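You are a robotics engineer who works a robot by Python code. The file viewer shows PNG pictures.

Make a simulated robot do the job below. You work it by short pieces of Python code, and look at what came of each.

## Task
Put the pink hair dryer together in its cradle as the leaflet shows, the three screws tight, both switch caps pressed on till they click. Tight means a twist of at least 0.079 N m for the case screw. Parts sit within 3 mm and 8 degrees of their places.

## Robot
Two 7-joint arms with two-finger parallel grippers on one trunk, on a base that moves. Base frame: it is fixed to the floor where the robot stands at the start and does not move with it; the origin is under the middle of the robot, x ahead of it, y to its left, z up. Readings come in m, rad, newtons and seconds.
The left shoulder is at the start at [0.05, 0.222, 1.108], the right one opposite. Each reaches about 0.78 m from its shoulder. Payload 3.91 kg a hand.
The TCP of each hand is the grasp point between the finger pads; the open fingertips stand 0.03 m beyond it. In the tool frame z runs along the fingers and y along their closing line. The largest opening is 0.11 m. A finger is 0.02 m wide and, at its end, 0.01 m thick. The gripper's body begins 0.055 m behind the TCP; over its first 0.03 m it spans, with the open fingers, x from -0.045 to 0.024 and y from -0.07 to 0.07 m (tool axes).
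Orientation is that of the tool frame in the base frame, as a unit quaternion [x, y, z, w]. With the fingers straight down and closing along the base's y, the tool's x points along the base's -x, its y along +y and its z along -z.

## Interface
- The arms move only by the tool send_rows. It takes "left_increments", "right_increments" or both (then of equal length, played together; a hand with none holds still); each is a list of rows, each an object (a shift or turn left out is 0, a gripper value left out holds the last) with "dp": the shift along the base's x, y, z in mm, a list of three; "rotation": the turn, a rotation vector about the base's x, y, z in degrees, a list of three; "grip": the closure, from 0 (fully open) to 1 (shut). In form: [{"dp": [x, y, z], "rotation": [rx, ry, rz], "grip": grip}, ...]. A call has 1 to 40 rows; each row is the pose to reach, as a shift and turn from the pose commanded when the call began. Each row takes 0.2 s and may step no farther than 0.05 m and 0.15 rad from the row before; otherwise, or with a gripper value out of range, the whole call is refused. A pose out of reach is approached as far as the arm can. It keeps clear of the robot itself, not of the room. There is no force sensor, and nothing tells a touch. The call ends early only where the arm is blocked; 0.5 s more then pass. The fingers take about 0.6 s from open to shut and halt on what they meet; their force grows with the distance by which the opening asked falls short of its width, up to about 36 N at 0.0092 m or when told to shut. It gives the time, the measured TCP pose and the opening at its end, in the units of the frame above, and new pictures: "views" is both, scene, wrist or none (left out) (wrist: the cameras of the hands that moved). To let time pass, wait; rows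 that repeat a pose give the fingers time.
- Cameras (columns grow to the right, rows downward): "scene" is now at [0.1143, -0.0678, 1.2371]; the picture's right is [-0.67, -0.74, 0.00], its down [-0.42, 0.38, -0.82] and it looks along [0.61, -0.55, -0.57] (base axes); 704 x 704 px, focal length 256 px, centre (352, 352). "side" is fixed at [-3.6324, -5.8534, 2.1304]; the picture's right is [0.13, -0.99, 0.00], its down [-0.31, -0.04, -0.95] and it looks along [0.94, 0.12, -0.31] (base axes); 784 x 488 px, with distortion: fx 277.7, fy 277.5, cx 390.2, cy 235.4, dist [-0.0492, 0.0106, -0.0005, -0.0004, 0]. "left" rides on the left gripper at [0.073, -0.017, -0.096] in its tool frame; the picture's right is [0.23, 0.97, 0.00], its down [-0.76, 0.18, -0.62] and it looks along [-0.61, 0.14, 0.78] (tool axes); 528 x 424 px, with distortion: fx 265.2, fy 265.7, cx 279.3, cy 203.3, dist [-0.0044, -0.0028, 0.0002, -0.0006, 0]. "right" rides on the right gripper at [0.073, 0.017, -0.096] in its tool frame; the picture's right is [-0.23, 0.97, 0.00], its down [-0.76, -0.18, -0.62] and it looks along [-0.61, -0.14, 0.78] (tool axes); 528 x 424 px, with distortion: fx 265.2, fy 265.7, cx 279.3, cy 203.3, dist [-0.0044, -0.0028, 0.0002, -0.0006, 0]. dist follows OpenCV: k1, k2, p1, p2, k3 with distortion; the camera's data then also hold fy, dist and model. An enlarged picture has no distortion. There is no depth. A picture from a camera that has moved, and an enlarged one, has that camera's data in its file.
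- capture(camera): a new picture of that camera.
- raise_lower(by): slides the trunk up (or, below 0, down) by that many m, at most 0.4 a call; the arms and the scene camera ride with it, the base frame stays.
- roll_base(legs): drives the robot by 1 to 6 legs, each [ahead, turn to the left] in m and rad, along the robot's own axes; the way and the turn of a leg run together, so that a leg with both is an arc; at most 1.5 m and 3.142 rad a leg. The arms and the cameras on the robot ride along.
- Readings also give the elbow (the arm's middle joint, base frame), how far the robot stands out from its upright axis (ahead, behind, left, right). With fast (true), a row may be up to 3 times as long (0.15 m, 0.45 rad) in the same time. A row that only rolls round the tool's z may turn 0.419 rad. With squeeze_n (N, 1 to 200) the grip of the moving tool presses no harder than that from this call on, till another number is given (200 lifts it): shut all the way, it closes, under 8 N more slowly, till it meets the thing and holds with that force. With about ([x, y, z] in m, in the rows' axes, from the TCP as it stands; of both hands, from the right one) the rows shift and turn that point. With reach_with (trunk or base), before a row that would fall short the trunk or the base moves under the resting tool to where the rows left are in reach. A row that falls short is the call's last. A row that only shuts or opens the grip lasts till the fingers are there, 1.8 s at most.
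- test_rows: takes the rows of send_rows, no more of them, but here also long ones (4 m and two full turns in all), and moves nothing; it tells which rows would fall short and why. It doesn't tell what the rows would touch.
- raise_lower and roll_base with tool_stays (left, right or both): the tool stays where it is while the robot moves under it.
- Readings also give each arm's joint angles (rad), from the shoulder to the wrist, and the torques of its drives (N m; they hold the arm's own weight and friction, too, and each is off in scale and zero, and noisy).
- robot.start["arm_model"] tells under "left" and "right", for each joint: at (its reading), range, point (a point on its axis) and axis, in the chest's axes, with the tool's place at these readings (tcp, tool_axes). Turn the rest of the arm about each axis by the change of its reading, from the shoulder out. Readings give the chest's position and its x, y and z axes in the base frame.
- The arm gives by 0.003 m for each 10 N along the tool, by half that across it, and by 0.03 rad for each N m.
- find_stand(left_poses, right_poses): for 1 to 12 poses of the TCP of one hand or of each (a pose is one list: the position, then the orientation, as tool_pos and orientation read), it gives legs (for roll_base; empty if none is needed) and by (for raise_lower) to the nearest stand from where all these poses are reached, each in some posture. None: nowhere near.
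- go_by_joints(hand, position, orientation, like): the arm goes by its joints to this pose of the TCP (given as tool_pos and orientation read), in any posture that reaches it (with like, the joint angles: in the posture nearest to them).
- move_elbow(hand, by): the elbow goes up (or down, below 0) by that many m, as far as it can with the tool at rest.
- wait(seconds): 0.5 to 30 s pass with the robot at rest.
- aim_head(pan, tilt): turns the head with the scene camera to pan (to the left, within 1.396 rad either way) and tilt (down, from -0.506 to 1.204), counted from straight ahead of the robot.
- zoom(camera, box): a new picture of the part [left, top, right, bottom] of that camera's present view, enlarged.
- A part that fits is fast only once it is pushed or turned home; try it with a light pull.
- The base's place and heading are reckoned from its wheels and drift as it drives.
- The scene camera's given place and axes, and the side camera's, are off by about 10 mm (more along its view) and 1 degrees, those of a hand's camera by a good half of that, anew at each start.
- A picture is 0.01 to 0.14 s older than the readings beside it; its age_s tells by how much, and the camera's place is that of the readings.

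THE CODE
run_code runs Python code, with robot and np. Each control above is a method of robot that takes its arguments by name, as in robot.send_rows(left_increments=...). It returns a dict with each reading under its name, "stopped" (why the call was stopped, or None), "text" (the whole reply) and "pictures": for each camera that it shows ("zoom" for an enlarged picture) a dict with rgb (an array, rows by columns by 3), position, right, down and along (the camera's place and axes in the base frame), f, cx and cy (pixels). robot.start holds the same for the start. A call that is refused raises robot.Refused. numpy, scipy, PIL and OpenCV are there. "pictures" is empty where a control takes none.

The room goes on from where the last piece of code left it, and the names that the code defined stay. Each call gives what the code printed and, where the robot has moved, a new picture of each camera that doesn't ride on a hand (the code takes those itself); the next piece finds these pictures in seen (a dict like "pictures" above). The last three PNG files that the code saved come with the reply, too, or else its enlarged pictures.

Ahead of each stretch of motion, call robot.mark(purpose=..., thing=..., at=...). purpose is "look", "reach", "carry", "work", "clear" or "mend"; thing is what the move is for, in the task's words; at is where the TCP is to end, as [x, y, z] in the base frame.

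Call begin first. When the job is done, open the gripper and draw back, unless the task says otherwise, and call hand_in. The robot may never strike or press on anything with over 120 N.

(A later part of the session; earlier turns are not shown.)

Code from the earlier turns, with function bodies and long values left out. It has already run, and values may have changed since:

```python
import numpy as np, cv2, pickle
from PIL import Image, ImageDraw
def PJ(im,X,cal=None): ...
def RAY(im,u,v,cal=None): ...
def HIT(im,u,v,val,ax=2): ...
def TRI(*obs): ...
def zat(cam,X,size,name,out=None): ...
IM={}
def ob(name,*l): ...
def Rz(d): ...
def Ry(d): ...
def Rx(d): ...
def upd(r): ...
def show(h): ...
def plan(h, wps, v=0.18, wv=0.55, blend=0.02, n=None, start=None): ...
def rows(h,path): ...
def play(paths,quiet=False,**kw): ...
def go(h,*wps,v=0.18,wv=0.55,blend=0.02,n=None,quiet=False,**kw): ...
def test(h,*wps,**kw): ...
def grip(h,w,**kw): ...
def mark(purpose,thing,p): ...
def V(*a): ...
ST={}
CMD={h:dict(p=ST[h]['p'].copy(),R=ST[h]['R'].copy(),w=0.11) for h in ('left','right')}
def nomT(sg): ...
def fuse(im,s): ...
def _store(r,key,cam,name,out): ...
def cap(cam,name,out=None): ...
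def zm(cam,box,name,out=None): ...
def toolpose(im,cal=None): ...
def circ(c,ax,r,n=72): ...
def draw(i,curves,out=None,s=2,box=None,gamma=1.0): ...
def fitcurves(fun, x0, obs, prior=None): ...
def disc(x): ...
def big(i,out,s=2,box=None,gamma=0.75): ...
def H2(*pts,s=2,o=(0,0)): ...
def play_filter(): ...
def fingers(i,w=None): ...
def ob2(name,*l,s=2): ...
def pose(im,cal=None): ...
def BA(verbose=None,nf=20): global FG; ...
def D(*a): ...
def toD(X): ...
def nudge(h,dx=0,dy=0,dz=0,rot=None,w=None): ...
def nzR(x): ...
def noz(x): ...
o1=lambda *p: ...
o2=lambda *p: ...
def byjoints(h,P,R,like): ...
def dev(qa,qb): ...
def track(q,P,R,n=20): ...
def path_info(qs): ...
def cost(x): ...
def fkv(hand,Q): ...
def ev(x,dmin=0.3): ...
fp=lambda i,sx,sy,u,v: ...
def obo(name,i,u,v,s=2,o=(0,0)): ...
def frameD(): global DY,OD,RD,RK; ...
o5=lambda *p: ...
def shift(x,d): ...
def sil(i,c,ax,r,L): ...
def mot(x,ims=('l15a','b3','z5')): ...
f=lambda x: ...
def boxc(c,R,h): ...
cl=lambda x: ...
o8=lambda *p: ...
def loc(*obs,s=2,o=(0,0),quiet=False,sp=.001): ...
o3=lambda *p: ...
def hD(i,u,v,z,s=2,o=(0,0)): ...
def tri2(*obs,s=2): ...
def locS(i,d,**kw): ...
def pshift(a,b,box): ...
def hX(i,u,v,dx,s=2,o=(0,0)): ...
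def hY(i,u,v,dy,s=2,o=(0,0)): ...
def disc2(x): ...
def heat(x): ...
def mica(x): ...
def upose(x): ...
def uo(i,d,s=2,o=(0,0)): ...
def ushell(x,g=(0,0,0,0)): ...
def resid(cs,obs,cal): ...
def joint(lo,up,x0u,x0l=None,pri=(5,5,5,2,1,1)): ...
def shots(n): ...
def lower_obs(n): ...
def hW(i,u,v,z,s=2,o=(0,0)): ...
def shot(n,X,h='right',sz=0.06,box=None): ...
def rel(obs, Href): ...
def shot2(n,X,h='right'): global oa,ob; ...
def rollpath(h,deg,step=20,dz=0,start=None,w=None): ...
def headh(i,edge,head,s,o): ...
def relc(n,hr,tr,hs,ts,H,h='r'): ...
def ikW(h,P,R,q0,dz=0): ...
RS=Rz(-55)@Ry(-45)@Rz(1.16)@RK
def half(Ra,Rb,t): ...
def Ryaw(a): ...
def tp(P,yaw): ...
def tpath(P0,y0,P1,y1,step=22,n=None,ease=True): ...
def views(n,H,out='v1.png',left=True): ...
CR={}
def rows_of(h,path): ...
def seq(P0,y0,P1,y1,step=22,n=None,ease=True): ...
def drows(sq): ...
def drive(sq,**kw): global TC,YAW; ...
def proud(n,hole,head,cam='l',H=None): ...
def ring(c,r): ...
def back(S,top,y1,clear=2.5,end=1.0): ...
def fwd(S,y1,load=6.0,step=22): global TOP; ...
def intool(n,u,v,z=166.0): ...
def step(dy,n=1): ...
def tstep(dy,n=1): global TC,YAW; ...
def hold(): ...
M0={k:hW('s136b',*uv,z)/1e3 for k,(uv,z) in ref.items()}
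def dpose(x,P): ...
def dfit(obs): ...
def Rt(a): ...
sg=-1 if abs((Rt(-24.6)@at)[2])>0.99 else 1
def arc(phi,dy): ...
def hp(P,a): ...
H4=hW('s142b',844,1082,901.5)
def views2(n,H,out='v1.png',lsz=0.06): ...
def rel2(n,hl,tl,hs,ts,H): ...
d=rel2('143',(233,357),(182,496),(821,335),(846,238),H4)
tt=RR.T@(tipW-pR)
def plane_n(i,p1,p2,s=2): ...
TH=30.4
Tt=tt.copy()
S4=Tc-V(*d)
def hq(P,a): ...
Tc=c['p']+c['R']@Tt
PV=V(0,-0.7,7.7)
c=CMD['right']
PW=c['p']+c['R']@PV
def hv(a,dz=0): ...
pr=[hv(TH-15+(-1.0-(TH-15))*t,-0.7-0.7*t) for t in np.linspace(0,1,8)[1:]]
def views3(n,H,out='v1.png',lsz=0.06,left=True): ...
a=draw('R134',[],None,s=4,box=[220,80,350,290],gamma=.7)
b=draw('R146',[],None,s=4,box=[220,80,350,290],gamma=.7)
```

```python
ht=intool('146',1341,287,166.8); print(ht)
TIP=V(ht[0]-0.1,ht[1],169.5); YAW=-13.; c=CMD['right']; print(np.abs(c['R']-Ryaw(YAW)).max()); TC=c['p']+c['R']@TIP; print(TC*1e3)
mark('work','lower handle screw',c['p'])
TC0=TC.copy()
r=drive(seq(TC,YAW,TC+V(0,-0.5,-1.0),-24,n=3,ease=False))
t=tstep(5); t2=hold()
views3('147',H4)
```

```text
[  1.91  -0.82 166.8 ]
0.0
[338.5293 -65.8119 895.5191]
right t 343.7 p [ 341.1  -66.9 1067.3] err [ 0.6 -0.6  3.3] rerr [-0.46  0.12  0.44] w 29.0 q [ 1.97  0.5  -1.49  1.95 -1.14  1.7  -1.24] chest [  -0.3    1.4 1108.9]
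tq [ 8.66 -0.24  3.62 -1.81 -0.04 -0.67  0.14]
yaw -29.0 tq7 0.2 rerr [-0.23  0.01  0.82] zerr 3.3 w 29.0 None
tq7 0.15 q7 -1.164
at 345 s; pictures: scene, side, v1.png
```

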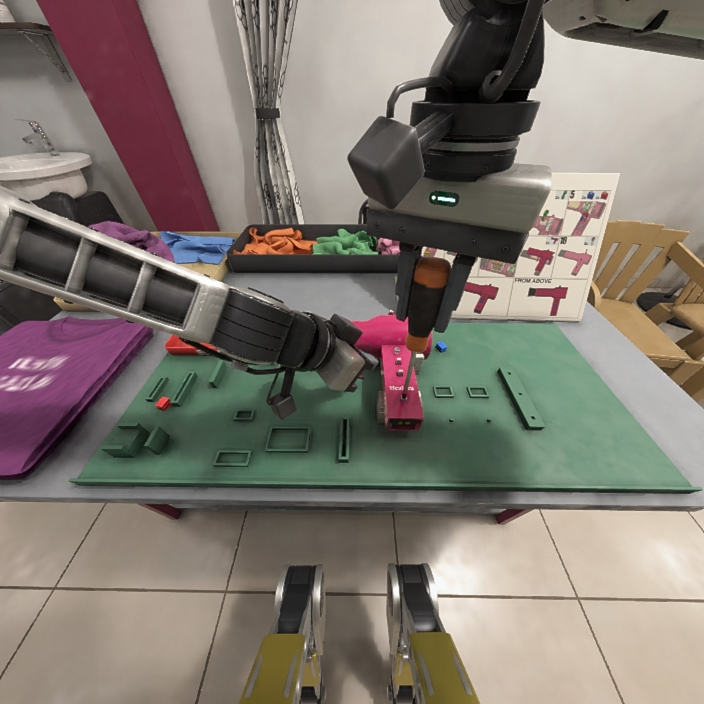

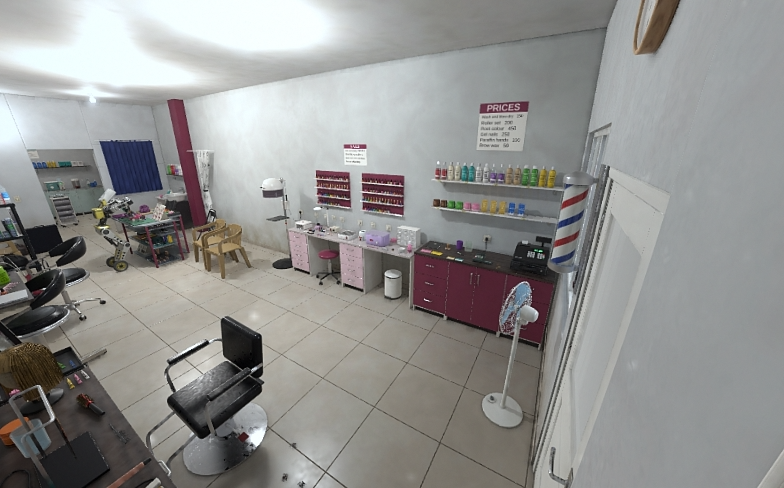

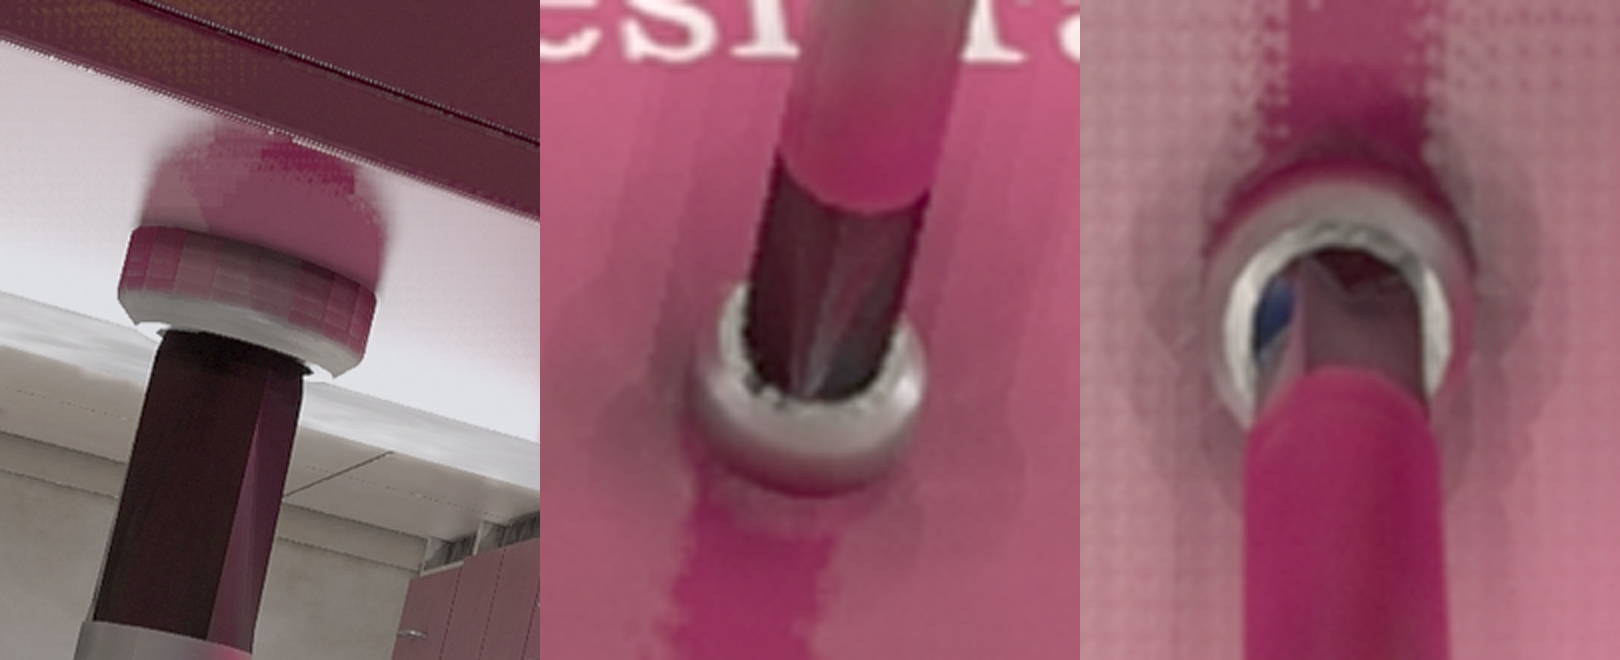

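```python
t=tstep(-1.0)
if t>0.04: t=tstep(-0.7)
mark('clear','lower handle screw',CMD['right']['p']+V(0,0,9))
r=drive(seq(TC,YAW,TC+V(0.8,0,9.5),YAW,n=3,ease=False))
views3('148',H4)
```

```text
yaw -28.0 tq7 0.01 rerr [-0.11  0.01  0.07] zerr 4.3 w 29.0 None
right t 346.2 p [ 342.1  -66.4 1073.3] err [ 0.8  0.1 -0.2] rerr [-0.12 -0.11  0.33] w 29.0 q [ 1.98  0.51 -1.49  1.94 -1.13  1.7  -1.18] chest [   0.3    1.3 1108.8]
tq [12.05  0.14  5.76 -2.6   0.27 -0.21 -0.01]
at 346 s; pictures: scene, side, v1.png
```

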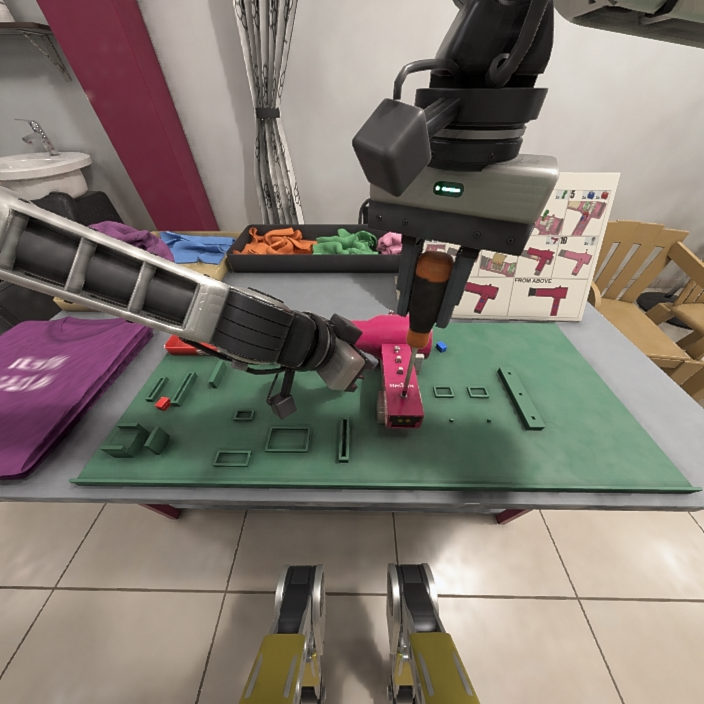

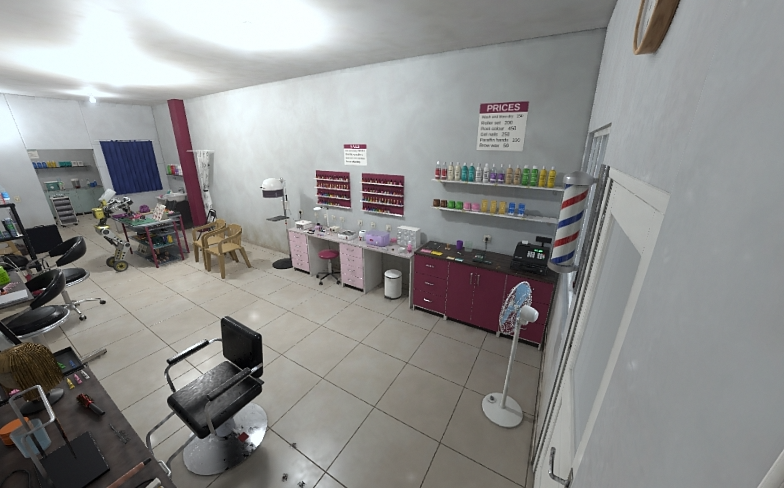

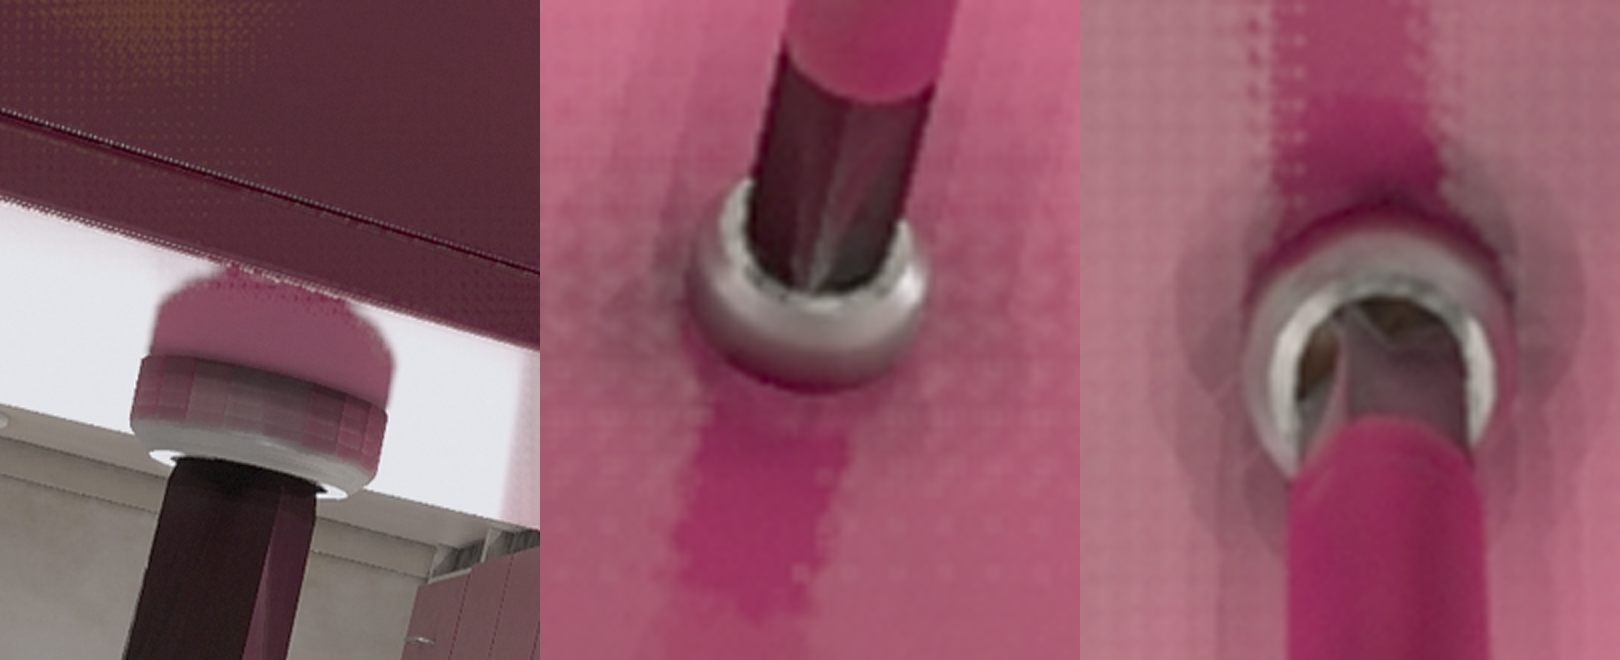

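```python
r=drive(seq(TC,YAW,TC+V(0.3,0,-2.5),YAW+0.6,n=2,ease=False))
views3('149',H4)
```

```text
right t 347.1 p [ 341.8  -66.2 1071.3] err [0.2 0.2 0.3] rerr [-0.11  0.    0.09] w 29.0 q [ 1.98  0.5  -1.49  1.94 -1.13  1.7  -1.18] chest [   0.1    1.2 1108.8]
tq [11.1   0.48  5.57 -2.38 -0.08 -0.4  -0.03]
at 347 s; pictures: scene, side, v1.png
```

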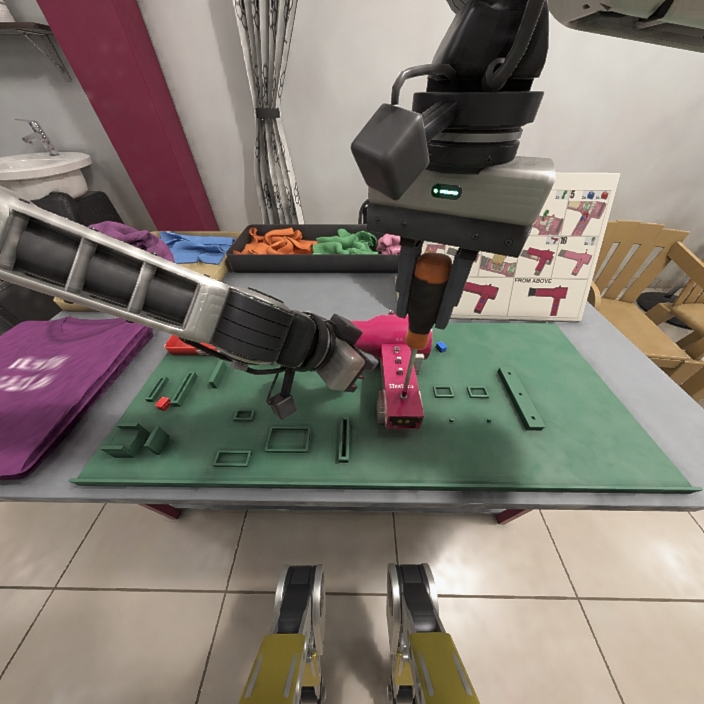

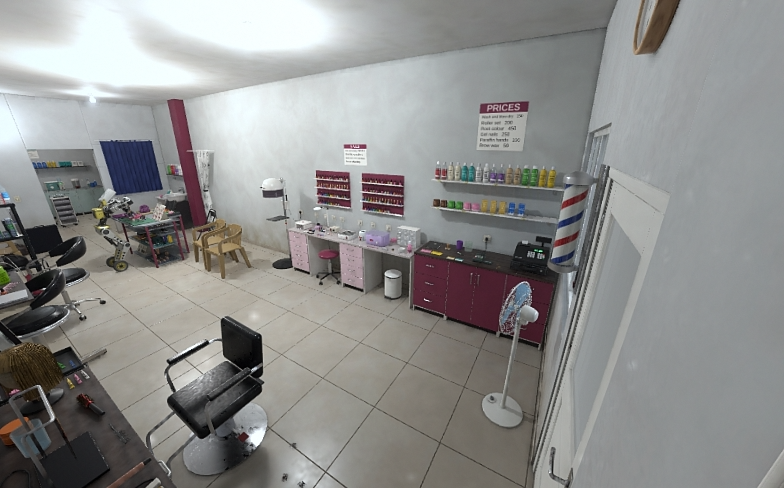

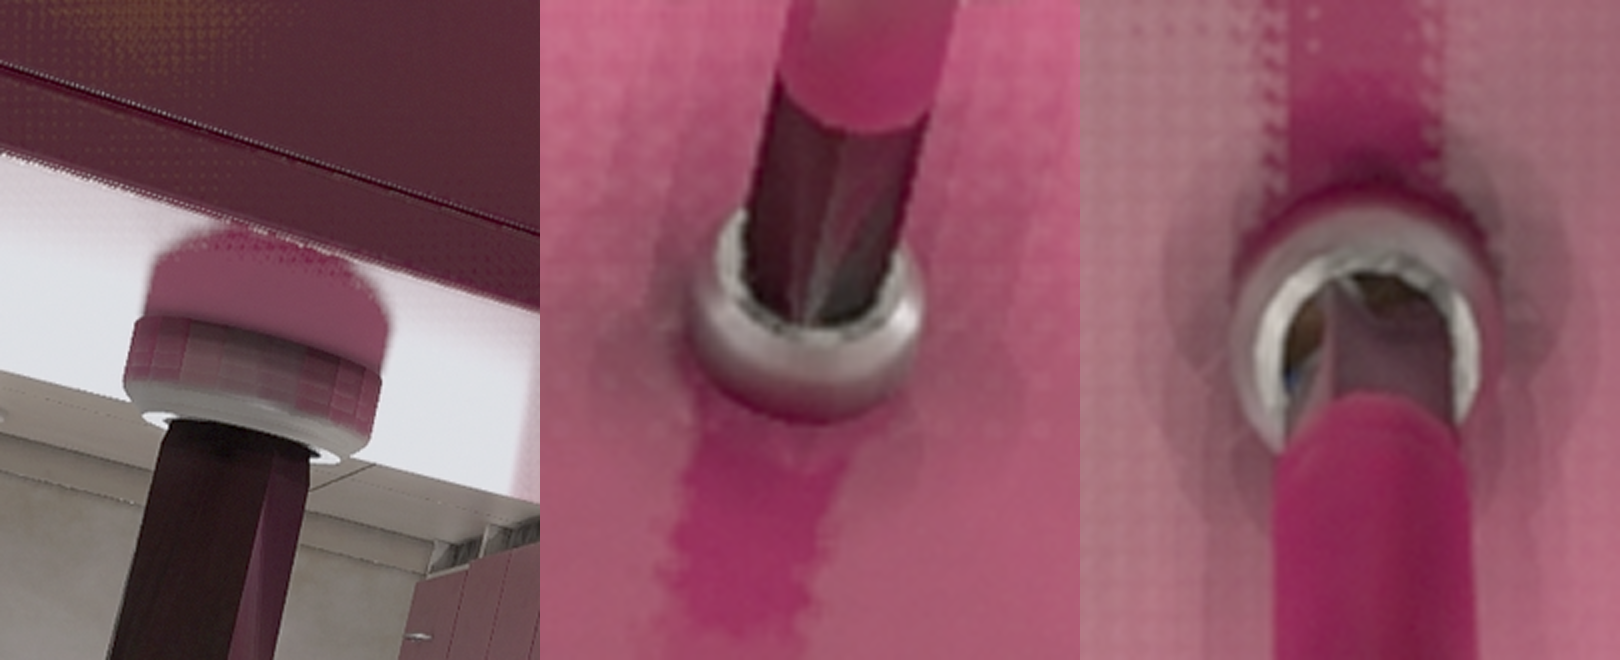

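```python
PC=V(418,-50.5,897.4)-RS@V(10,0,30); print(PC*1e3)
mark('work','hair dryer',PC)
r=go('left',V(404,-14,935),PC+V(0,0,9.5),PC+V(0,0,5),v=0.06,blend=0.005)
zm('scene',[345,310,462,427],'s150b'); big('s150b','v1.png',s=2)
cap('left','L150'); Image.fromarray(draw('L150',[],None,s=2,gamma=.7)[::-1,::-1]).save('v2.png')
zat('right',V(415,-58,900),0.08,'r150'); big('r150','v3.png',s=2)
```

```text
[409.8806 -38.9209 925.6843]
left t 349.0 p [409.8 -38.6 930.3] err [-0.1  0.3 -0.4] rerr [-0.16 -0.01  0.1 ] w 0.0 q [ 1.95  0.41 -2.12  2.11 -2.33  0.56 -1.88] chest [   0.1    1.2 1108.8]
at 349 s; pictures: scene, side, v1.png, v2.png, v3.png
```

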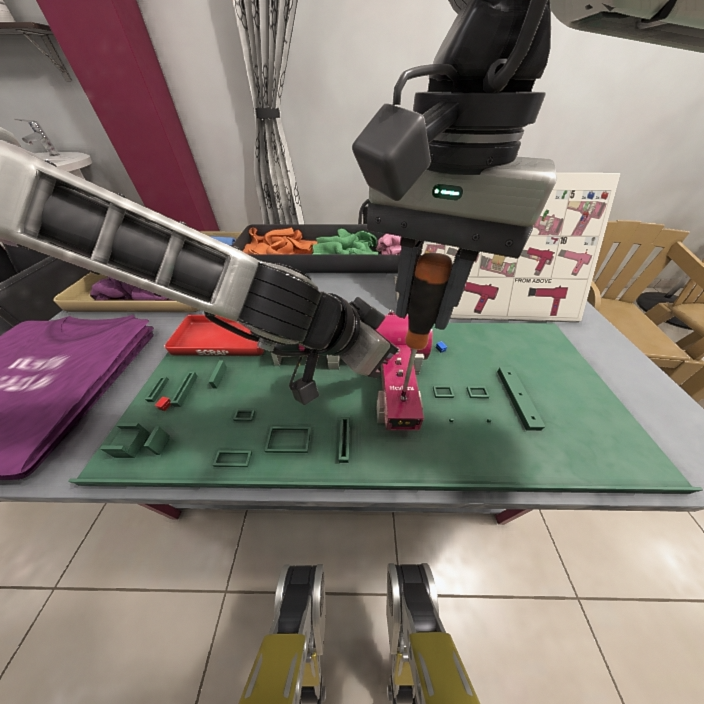

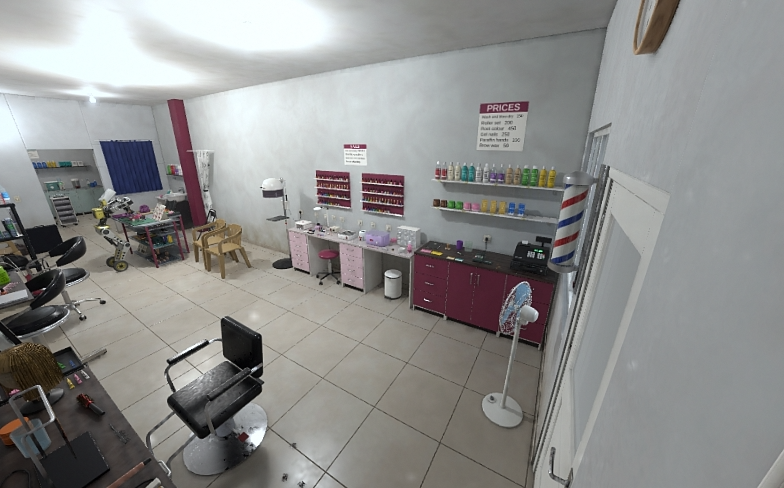

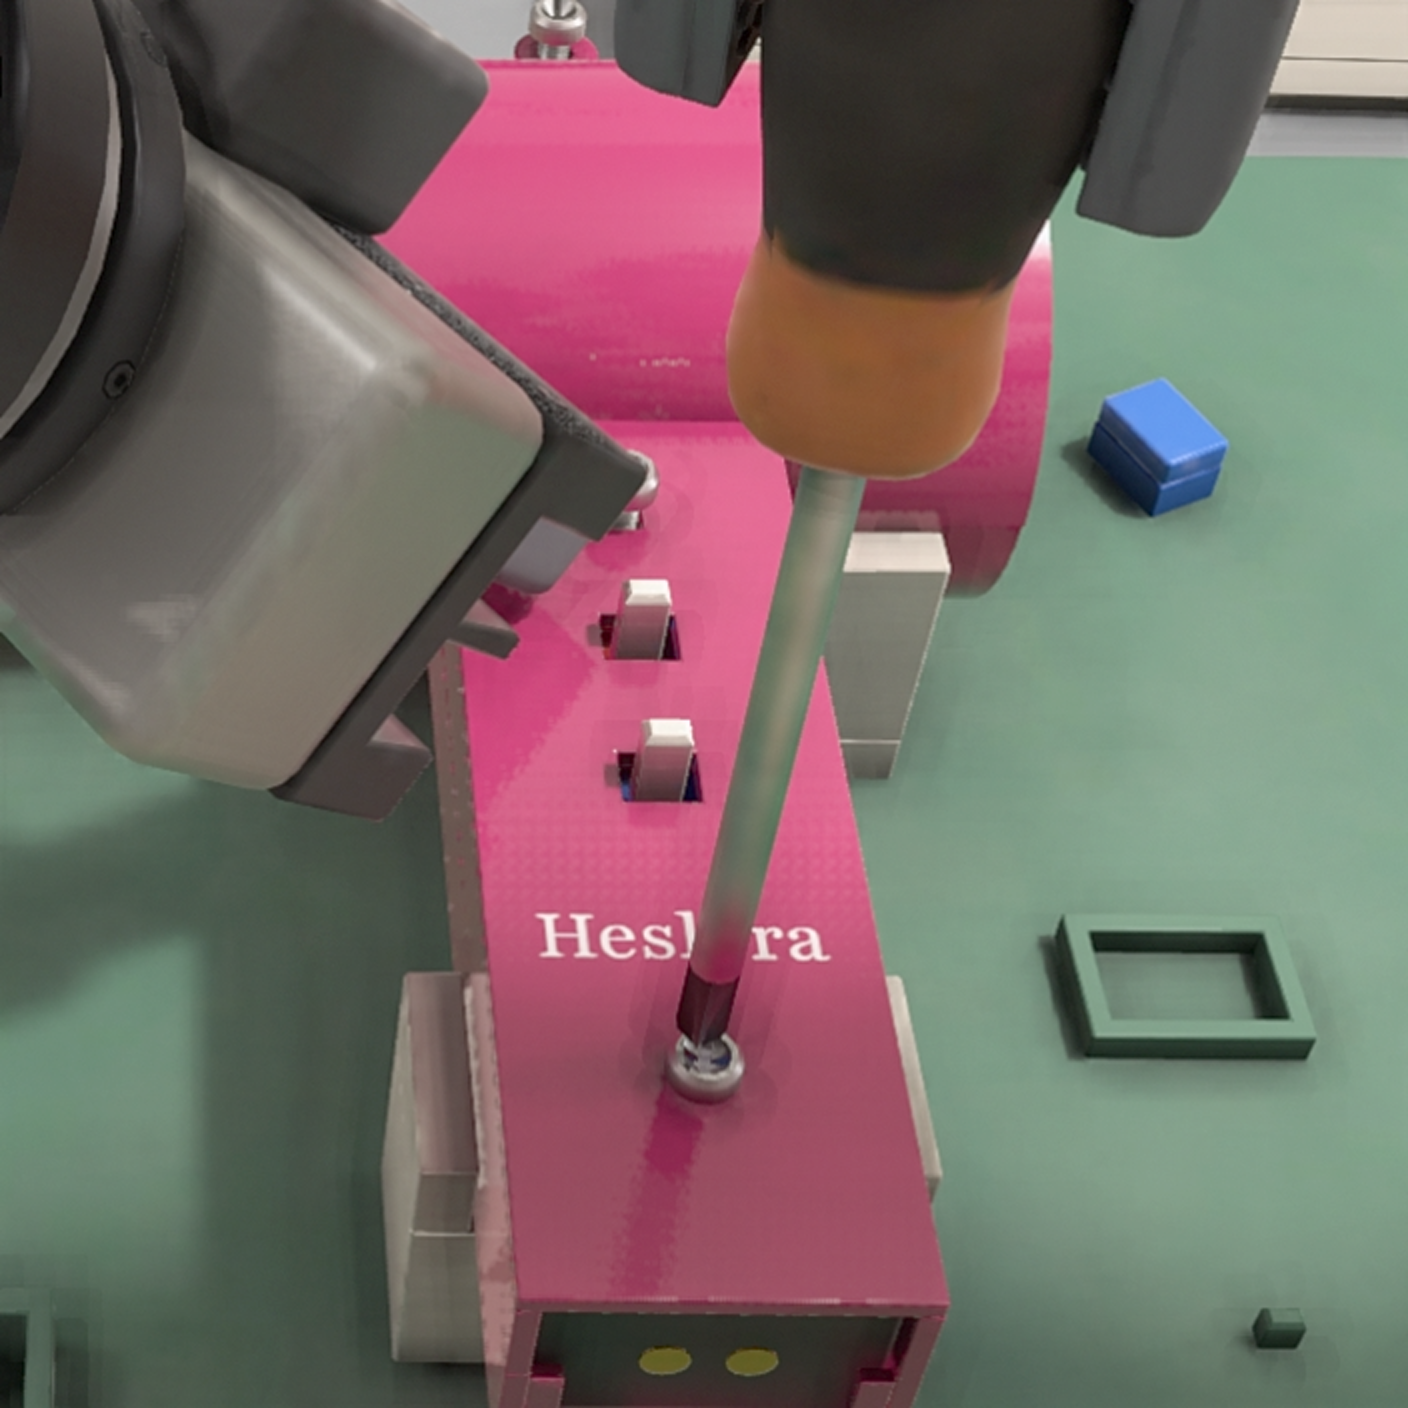

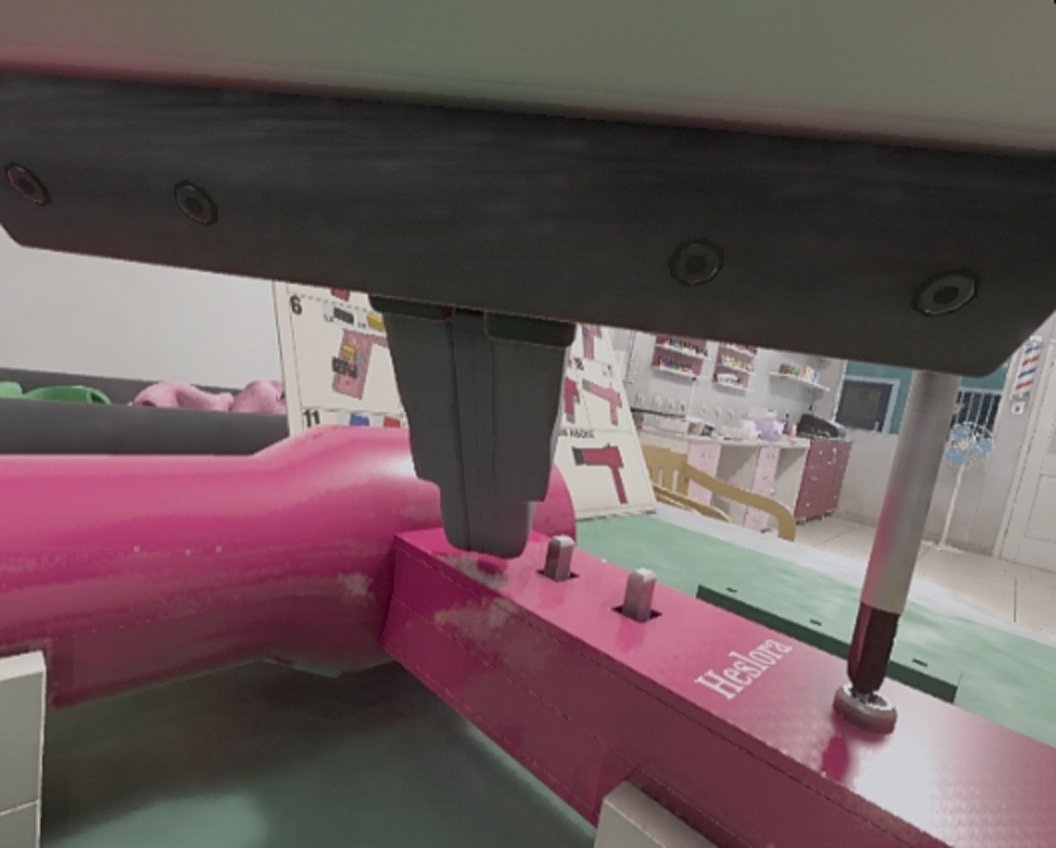

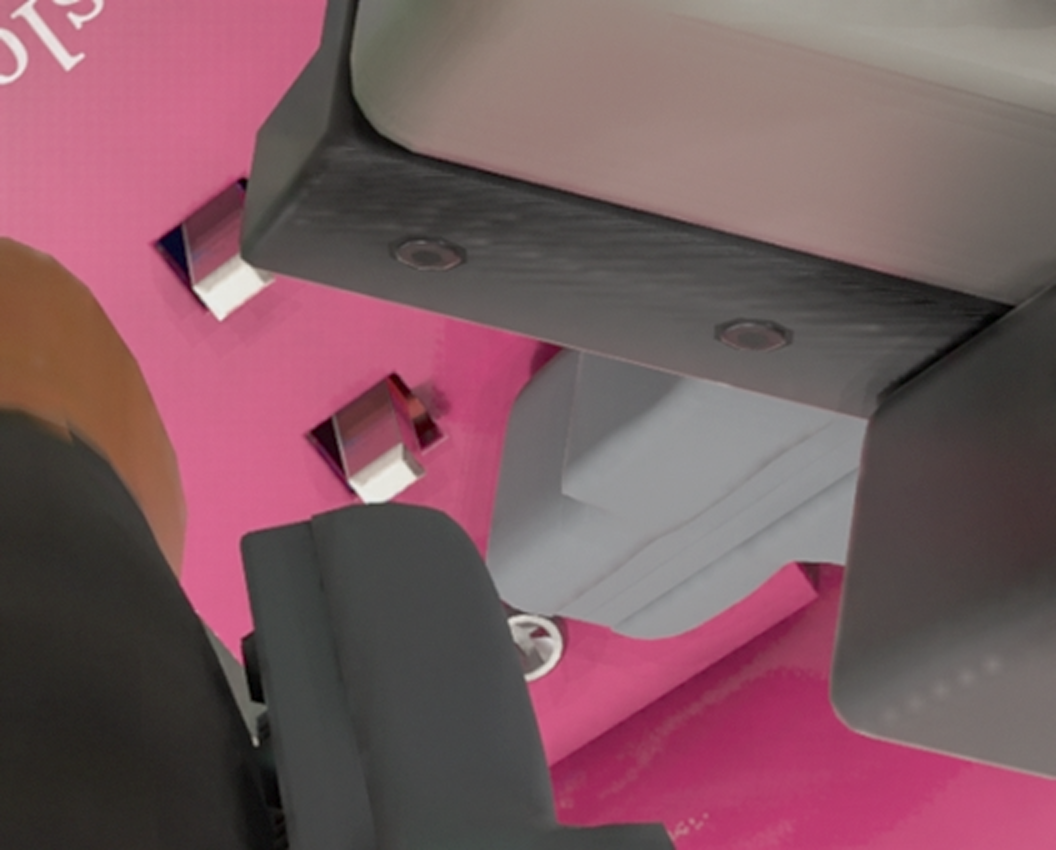

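```python
import inspect
mark('clear','screwdriver out of the lower handle screw',tp(V(339.6,-66.3,917),YAW)['p'])
r=drive(seq(TC,YAW,V(339.6,-66.3,917),YAW,n=4))
zm('scene',[340,305,465,430],'s151'); big('s151','v1.png',s=2)
cap('left','l151'); big('l151','v2.png',s=2)
cap('right','r151'); big('r151','v3.png',s=2)
```

```text
right t 350.2 p [ 342.6  -66.7 1087.4] err [ 1.  -0.3  0.9] rerr [ 0.11 -0.    0.09] w 29.0 q [ 2.    0.5  -1.46  1.91 -1.1   1.72 -1.19] chest [   0.2    1.4 1108.8]
tq [11.61  0.55  5.23 -2.44  0.1   0.08 -0.1 ]
at 350 s; pictures: scene, side, v1.png, v2.png, v3.png
```

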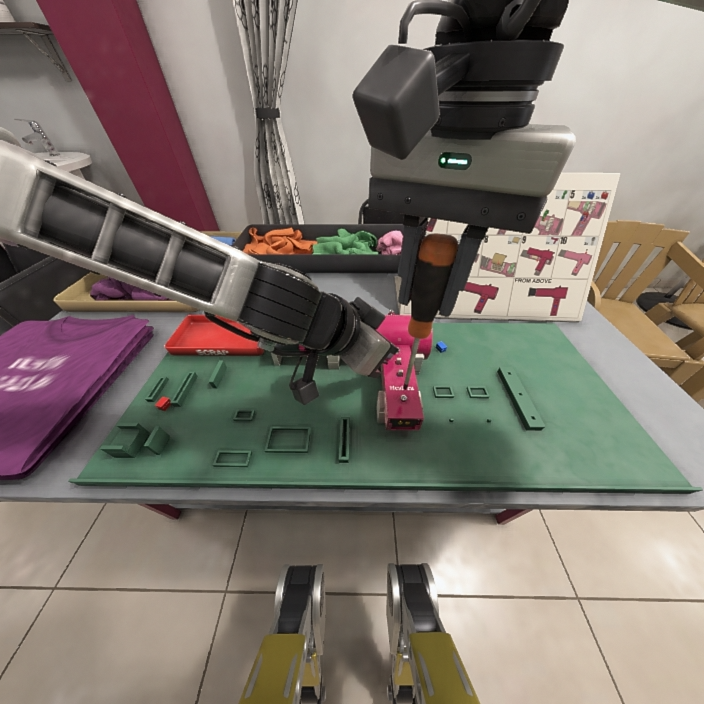

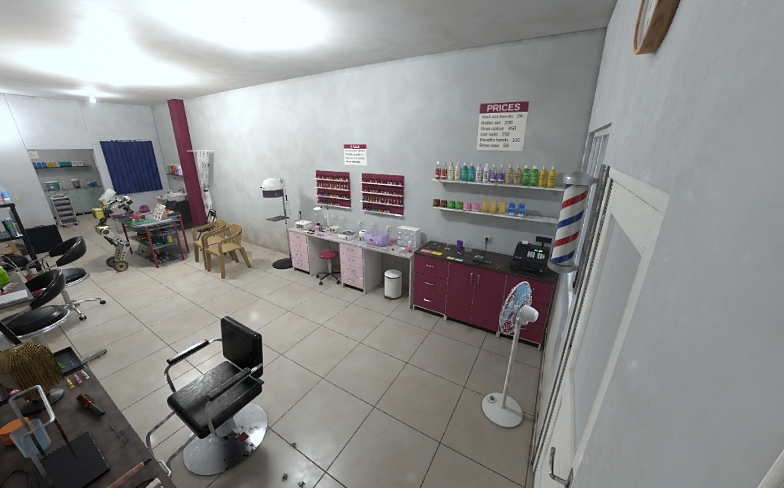

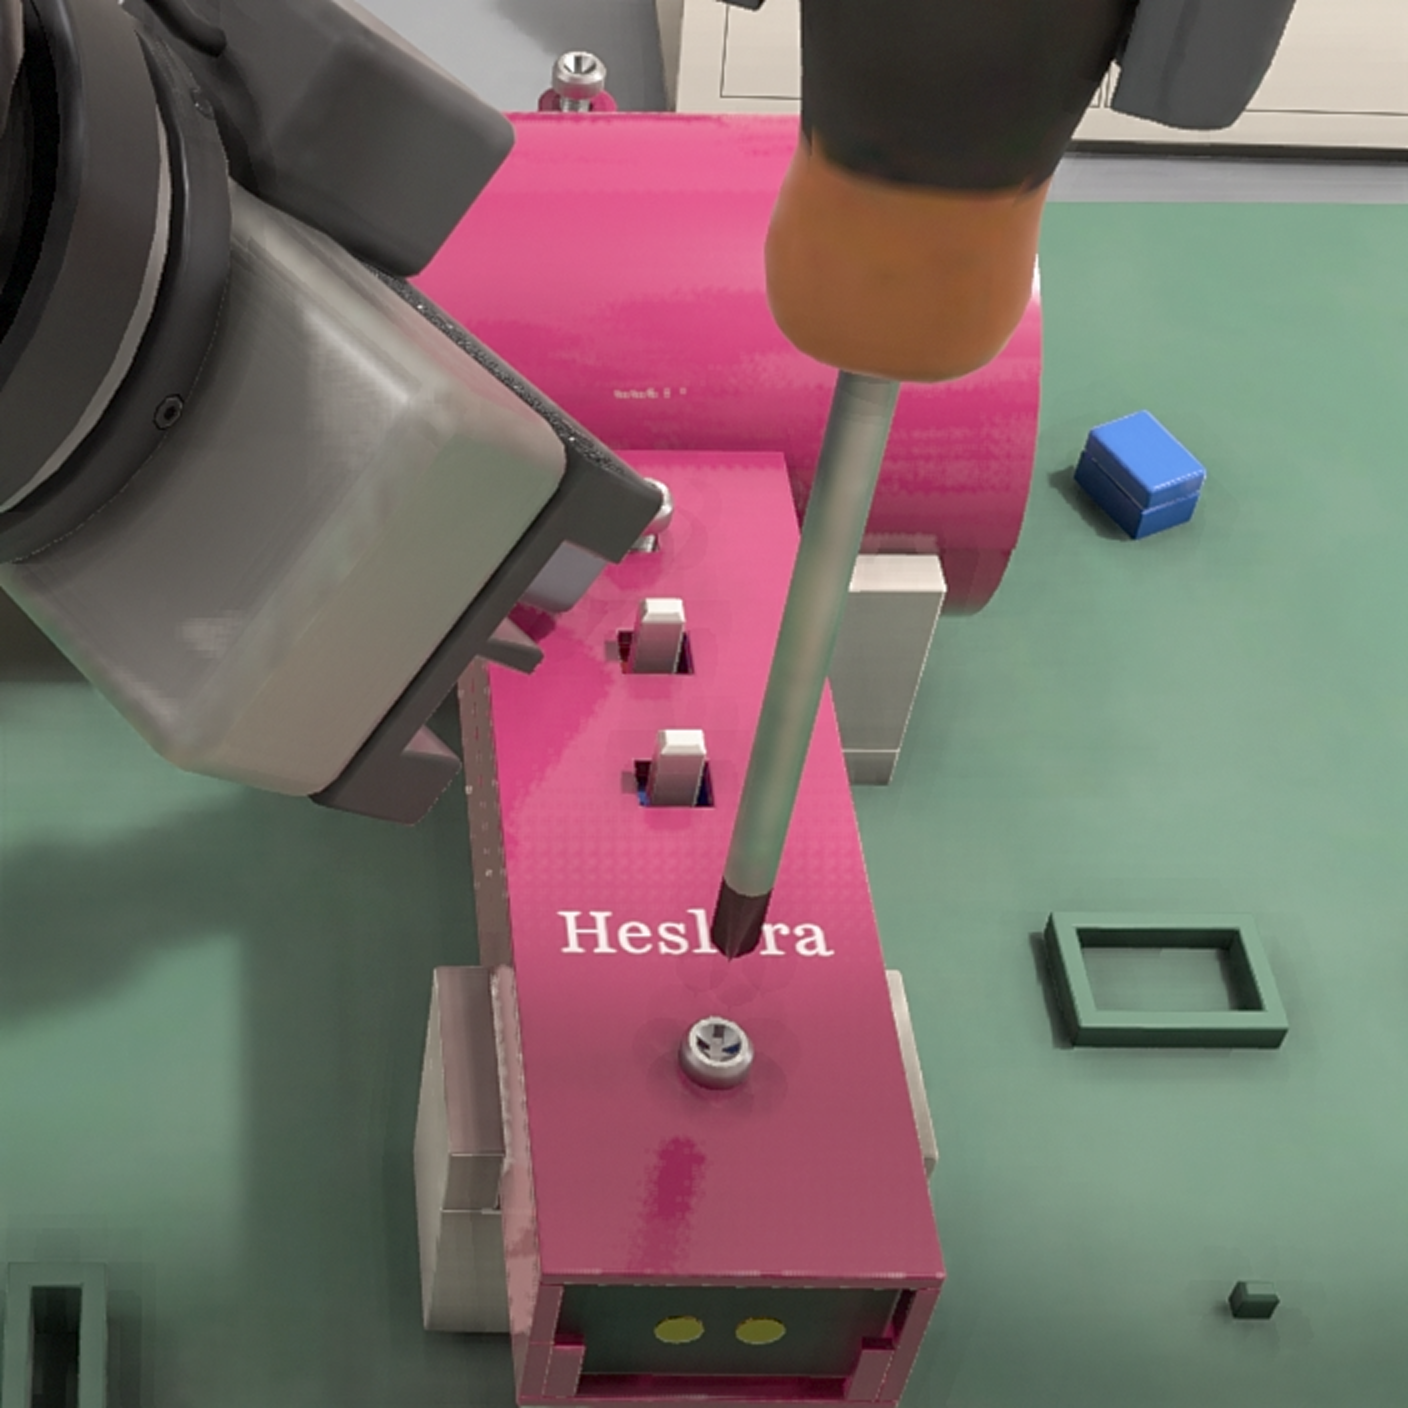

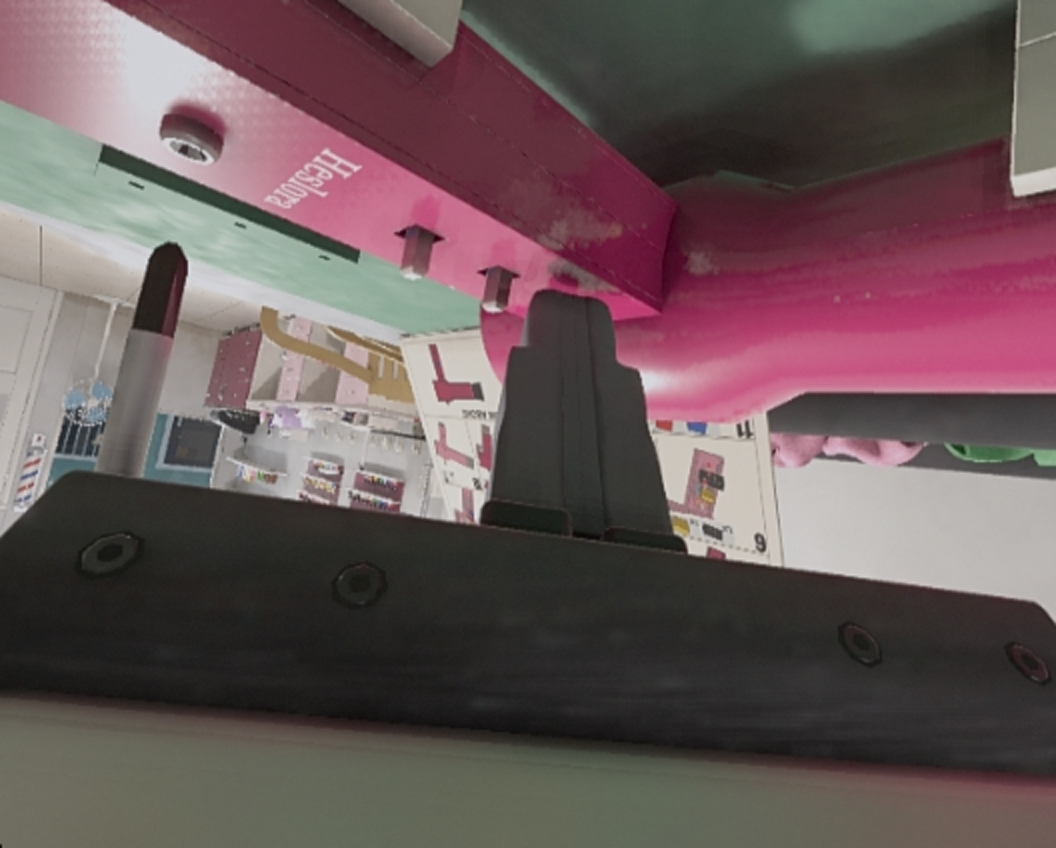

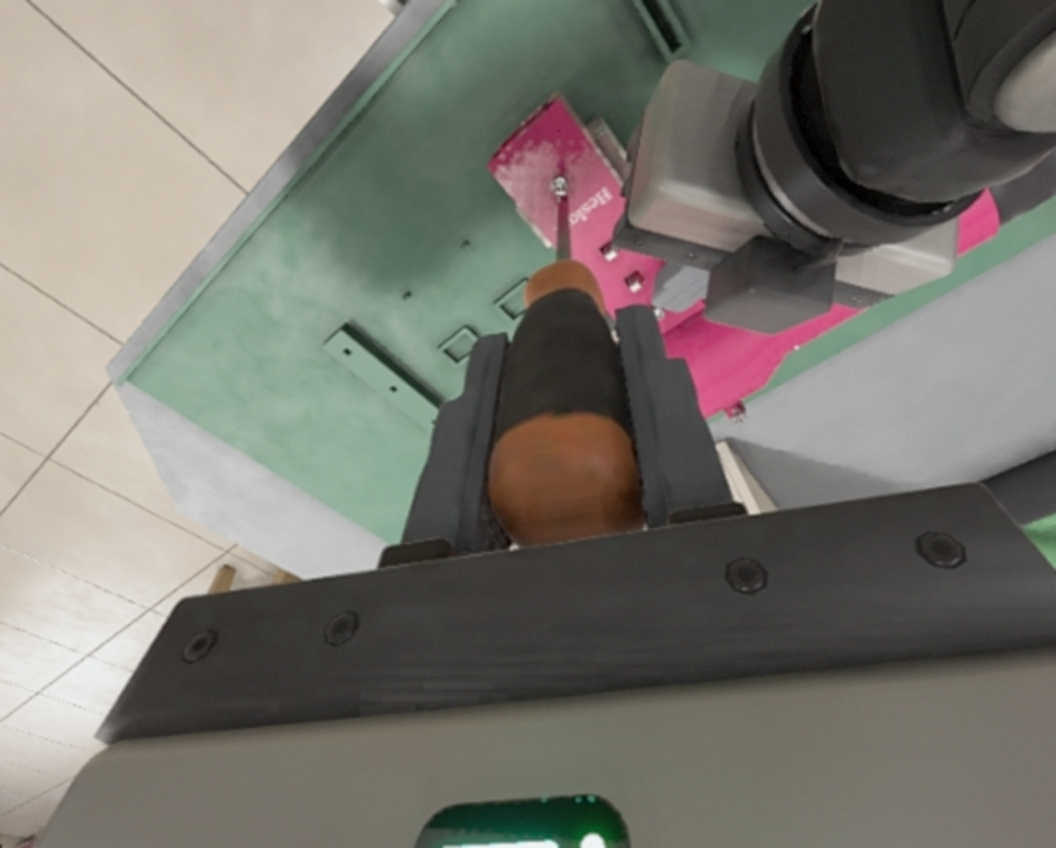

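```python
x=dfit([('s151','h4',(716,1039),2,(0,0)),('s151','sr',(661,604),2,(0,0)),('s151','sb',(681,736),2,(0,0)),('s151','el',(541,1274),2,(0,0)),('s151','er',(944,1276),2,(0,0)),('s151','ear',(579,66),2,(0,0))])
for k,uv,z in [('h4',(716,1039),901.5),('ear',(579,66),906.8),('sr',(661,604),907.4),('sb',(681,736),907.4)]:
    print(k,hW('s151',*uv,z).round(1),M0[k]*1e3)
P1=V(433.8,-69,913)
sq=seq(TC,YAW,V(385,-84,924),-20,n=3,ease=False)+seq(V(385,-84,924),-20,P1,-13,n=3,ease=False)
for ylo in [-305,-313,-320]:
    print(ylo,robot.test_rows(right_increments=drows(sq+seq(P1,-13,V(433.8,-69,900),ylo)))['text'][:300])
for yhi in [40,47,55,62]:
    print(yhi,robot.test_rows(right_increments=drows(sq+seq(P1,-13,V(433.8,-69,908),yhi)))['text'][:300])
print(robot.start['arm_model']['right'].keys() if isinstance(robot.start['arm_model']['right'],dict) else '')
```

```text
res [ 0.6  4.9 -0.2 -0.  -0.8 -1.  -0.8 -2.2  0.9 -1.4  0.2 -0.2]
shift [-1.9 -0.8  0.6] rot [-1.14  0.52 -0.44]
h4 [340.5 -66.9 901.5] [339.3794 -67.1282 901.5   ]
ear [535.3 -71.6 906.8] [536.81   -70.9682 906.8   ]
sr [409.3 -68.6 907.4] [409.7735 -68.5027 907.4   ]
sb [385.1 -68.  907.4] [385.8277 -67.9695 907.4   ]
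-305 every row is in reach
-313 every row is in reach
-320 right hand would fall short: row 21 (row 21: joint 3, 7 at its end (1 is at the shoulder); short by 0.003 m and 0.07 rad; another posture of the arm reaches the last pose; with reach_with the robot looks for a place from which the rows are in reach)
40 every row is in reach
47 every row is in reach
55 every row is in reach
62 every row is in reach
dict_keys(['at', 'range', 'point', 'axis', 'slides', 'tcp', 'tool_axes'])
at 350 s; pictures: scene, side
```

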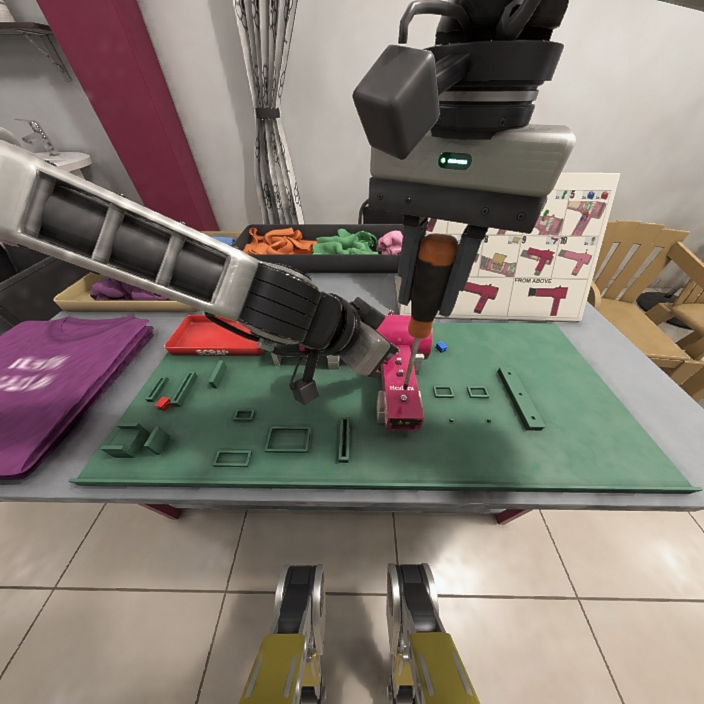

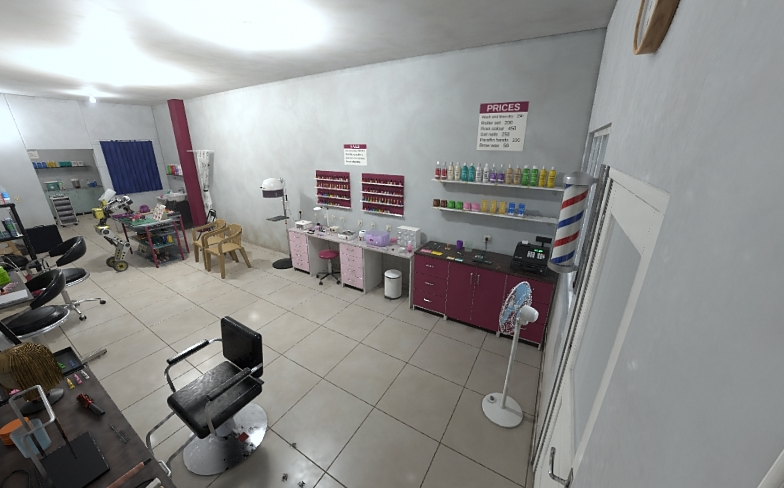

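```python
mark('reach','upper handle screw, with the screwdriver; other hand steadies the dryer',tp(P1,-13)['p'])
sq=[(V(350,-73,921),-25.5),(V(372,-83,925),-22),(V(398,-86,926),-18),(V(420,-79,923),-15),(V(431,-71.5,917),-13.5),(V(433.8,-69,912),-13),(V(433.8,-69,910),-13)]
lp=[dict(p=PC+V(0,0,z),R=RS,w=0.0) for z in [3.5,2,0.5,-1,-2,-2.5,-2.5]]
print(PC)
r=drive(sq,left_increments=rows_of('left',lp)); CMD['left']=lp[-1]; show('left')
zm('scene',[340,305,465,430],'s152'); big('s152','v1.png',s=2)
zat('right',V(433.1,-68.8,906.4),0.05,'r152'); draw('r152',[V(433.1,-68.8,906.4)],'v2.png',s=2)
zat('left',V(420,-55,900),0.08,'l152'); big('l152','v3.png',s=2)
```

```text
[ 0.4099 -0.0389  0.9257]
right t 351.9 p [ 436.   -68.8 1079.8] err [ 0.3 -0.2  0.3] rerr [-0.24  0.09 -0.26] w 29.0 q [ 1.92  0.41 -1.5   1.56 -1.25  1.78 -1.72] chest [   0.4    0.9 1107.7]
tq [13.44  0.27  5.43 -1.72  0.06 -0.09 -0.03]
left t 351.9 p [409.9 -40.3 927.8] err [-0.  -1.4  4.6] rerr [-0.28 -0.4   0.05] w 0.0 q [ 1.92  0.41 -2.11  2.11 -2.36  0.57 -1.87] chest [   0.4    0.9 1107.7]
at 352 s; pictures: scene, side, v1.png, v2.png, v3.png
```

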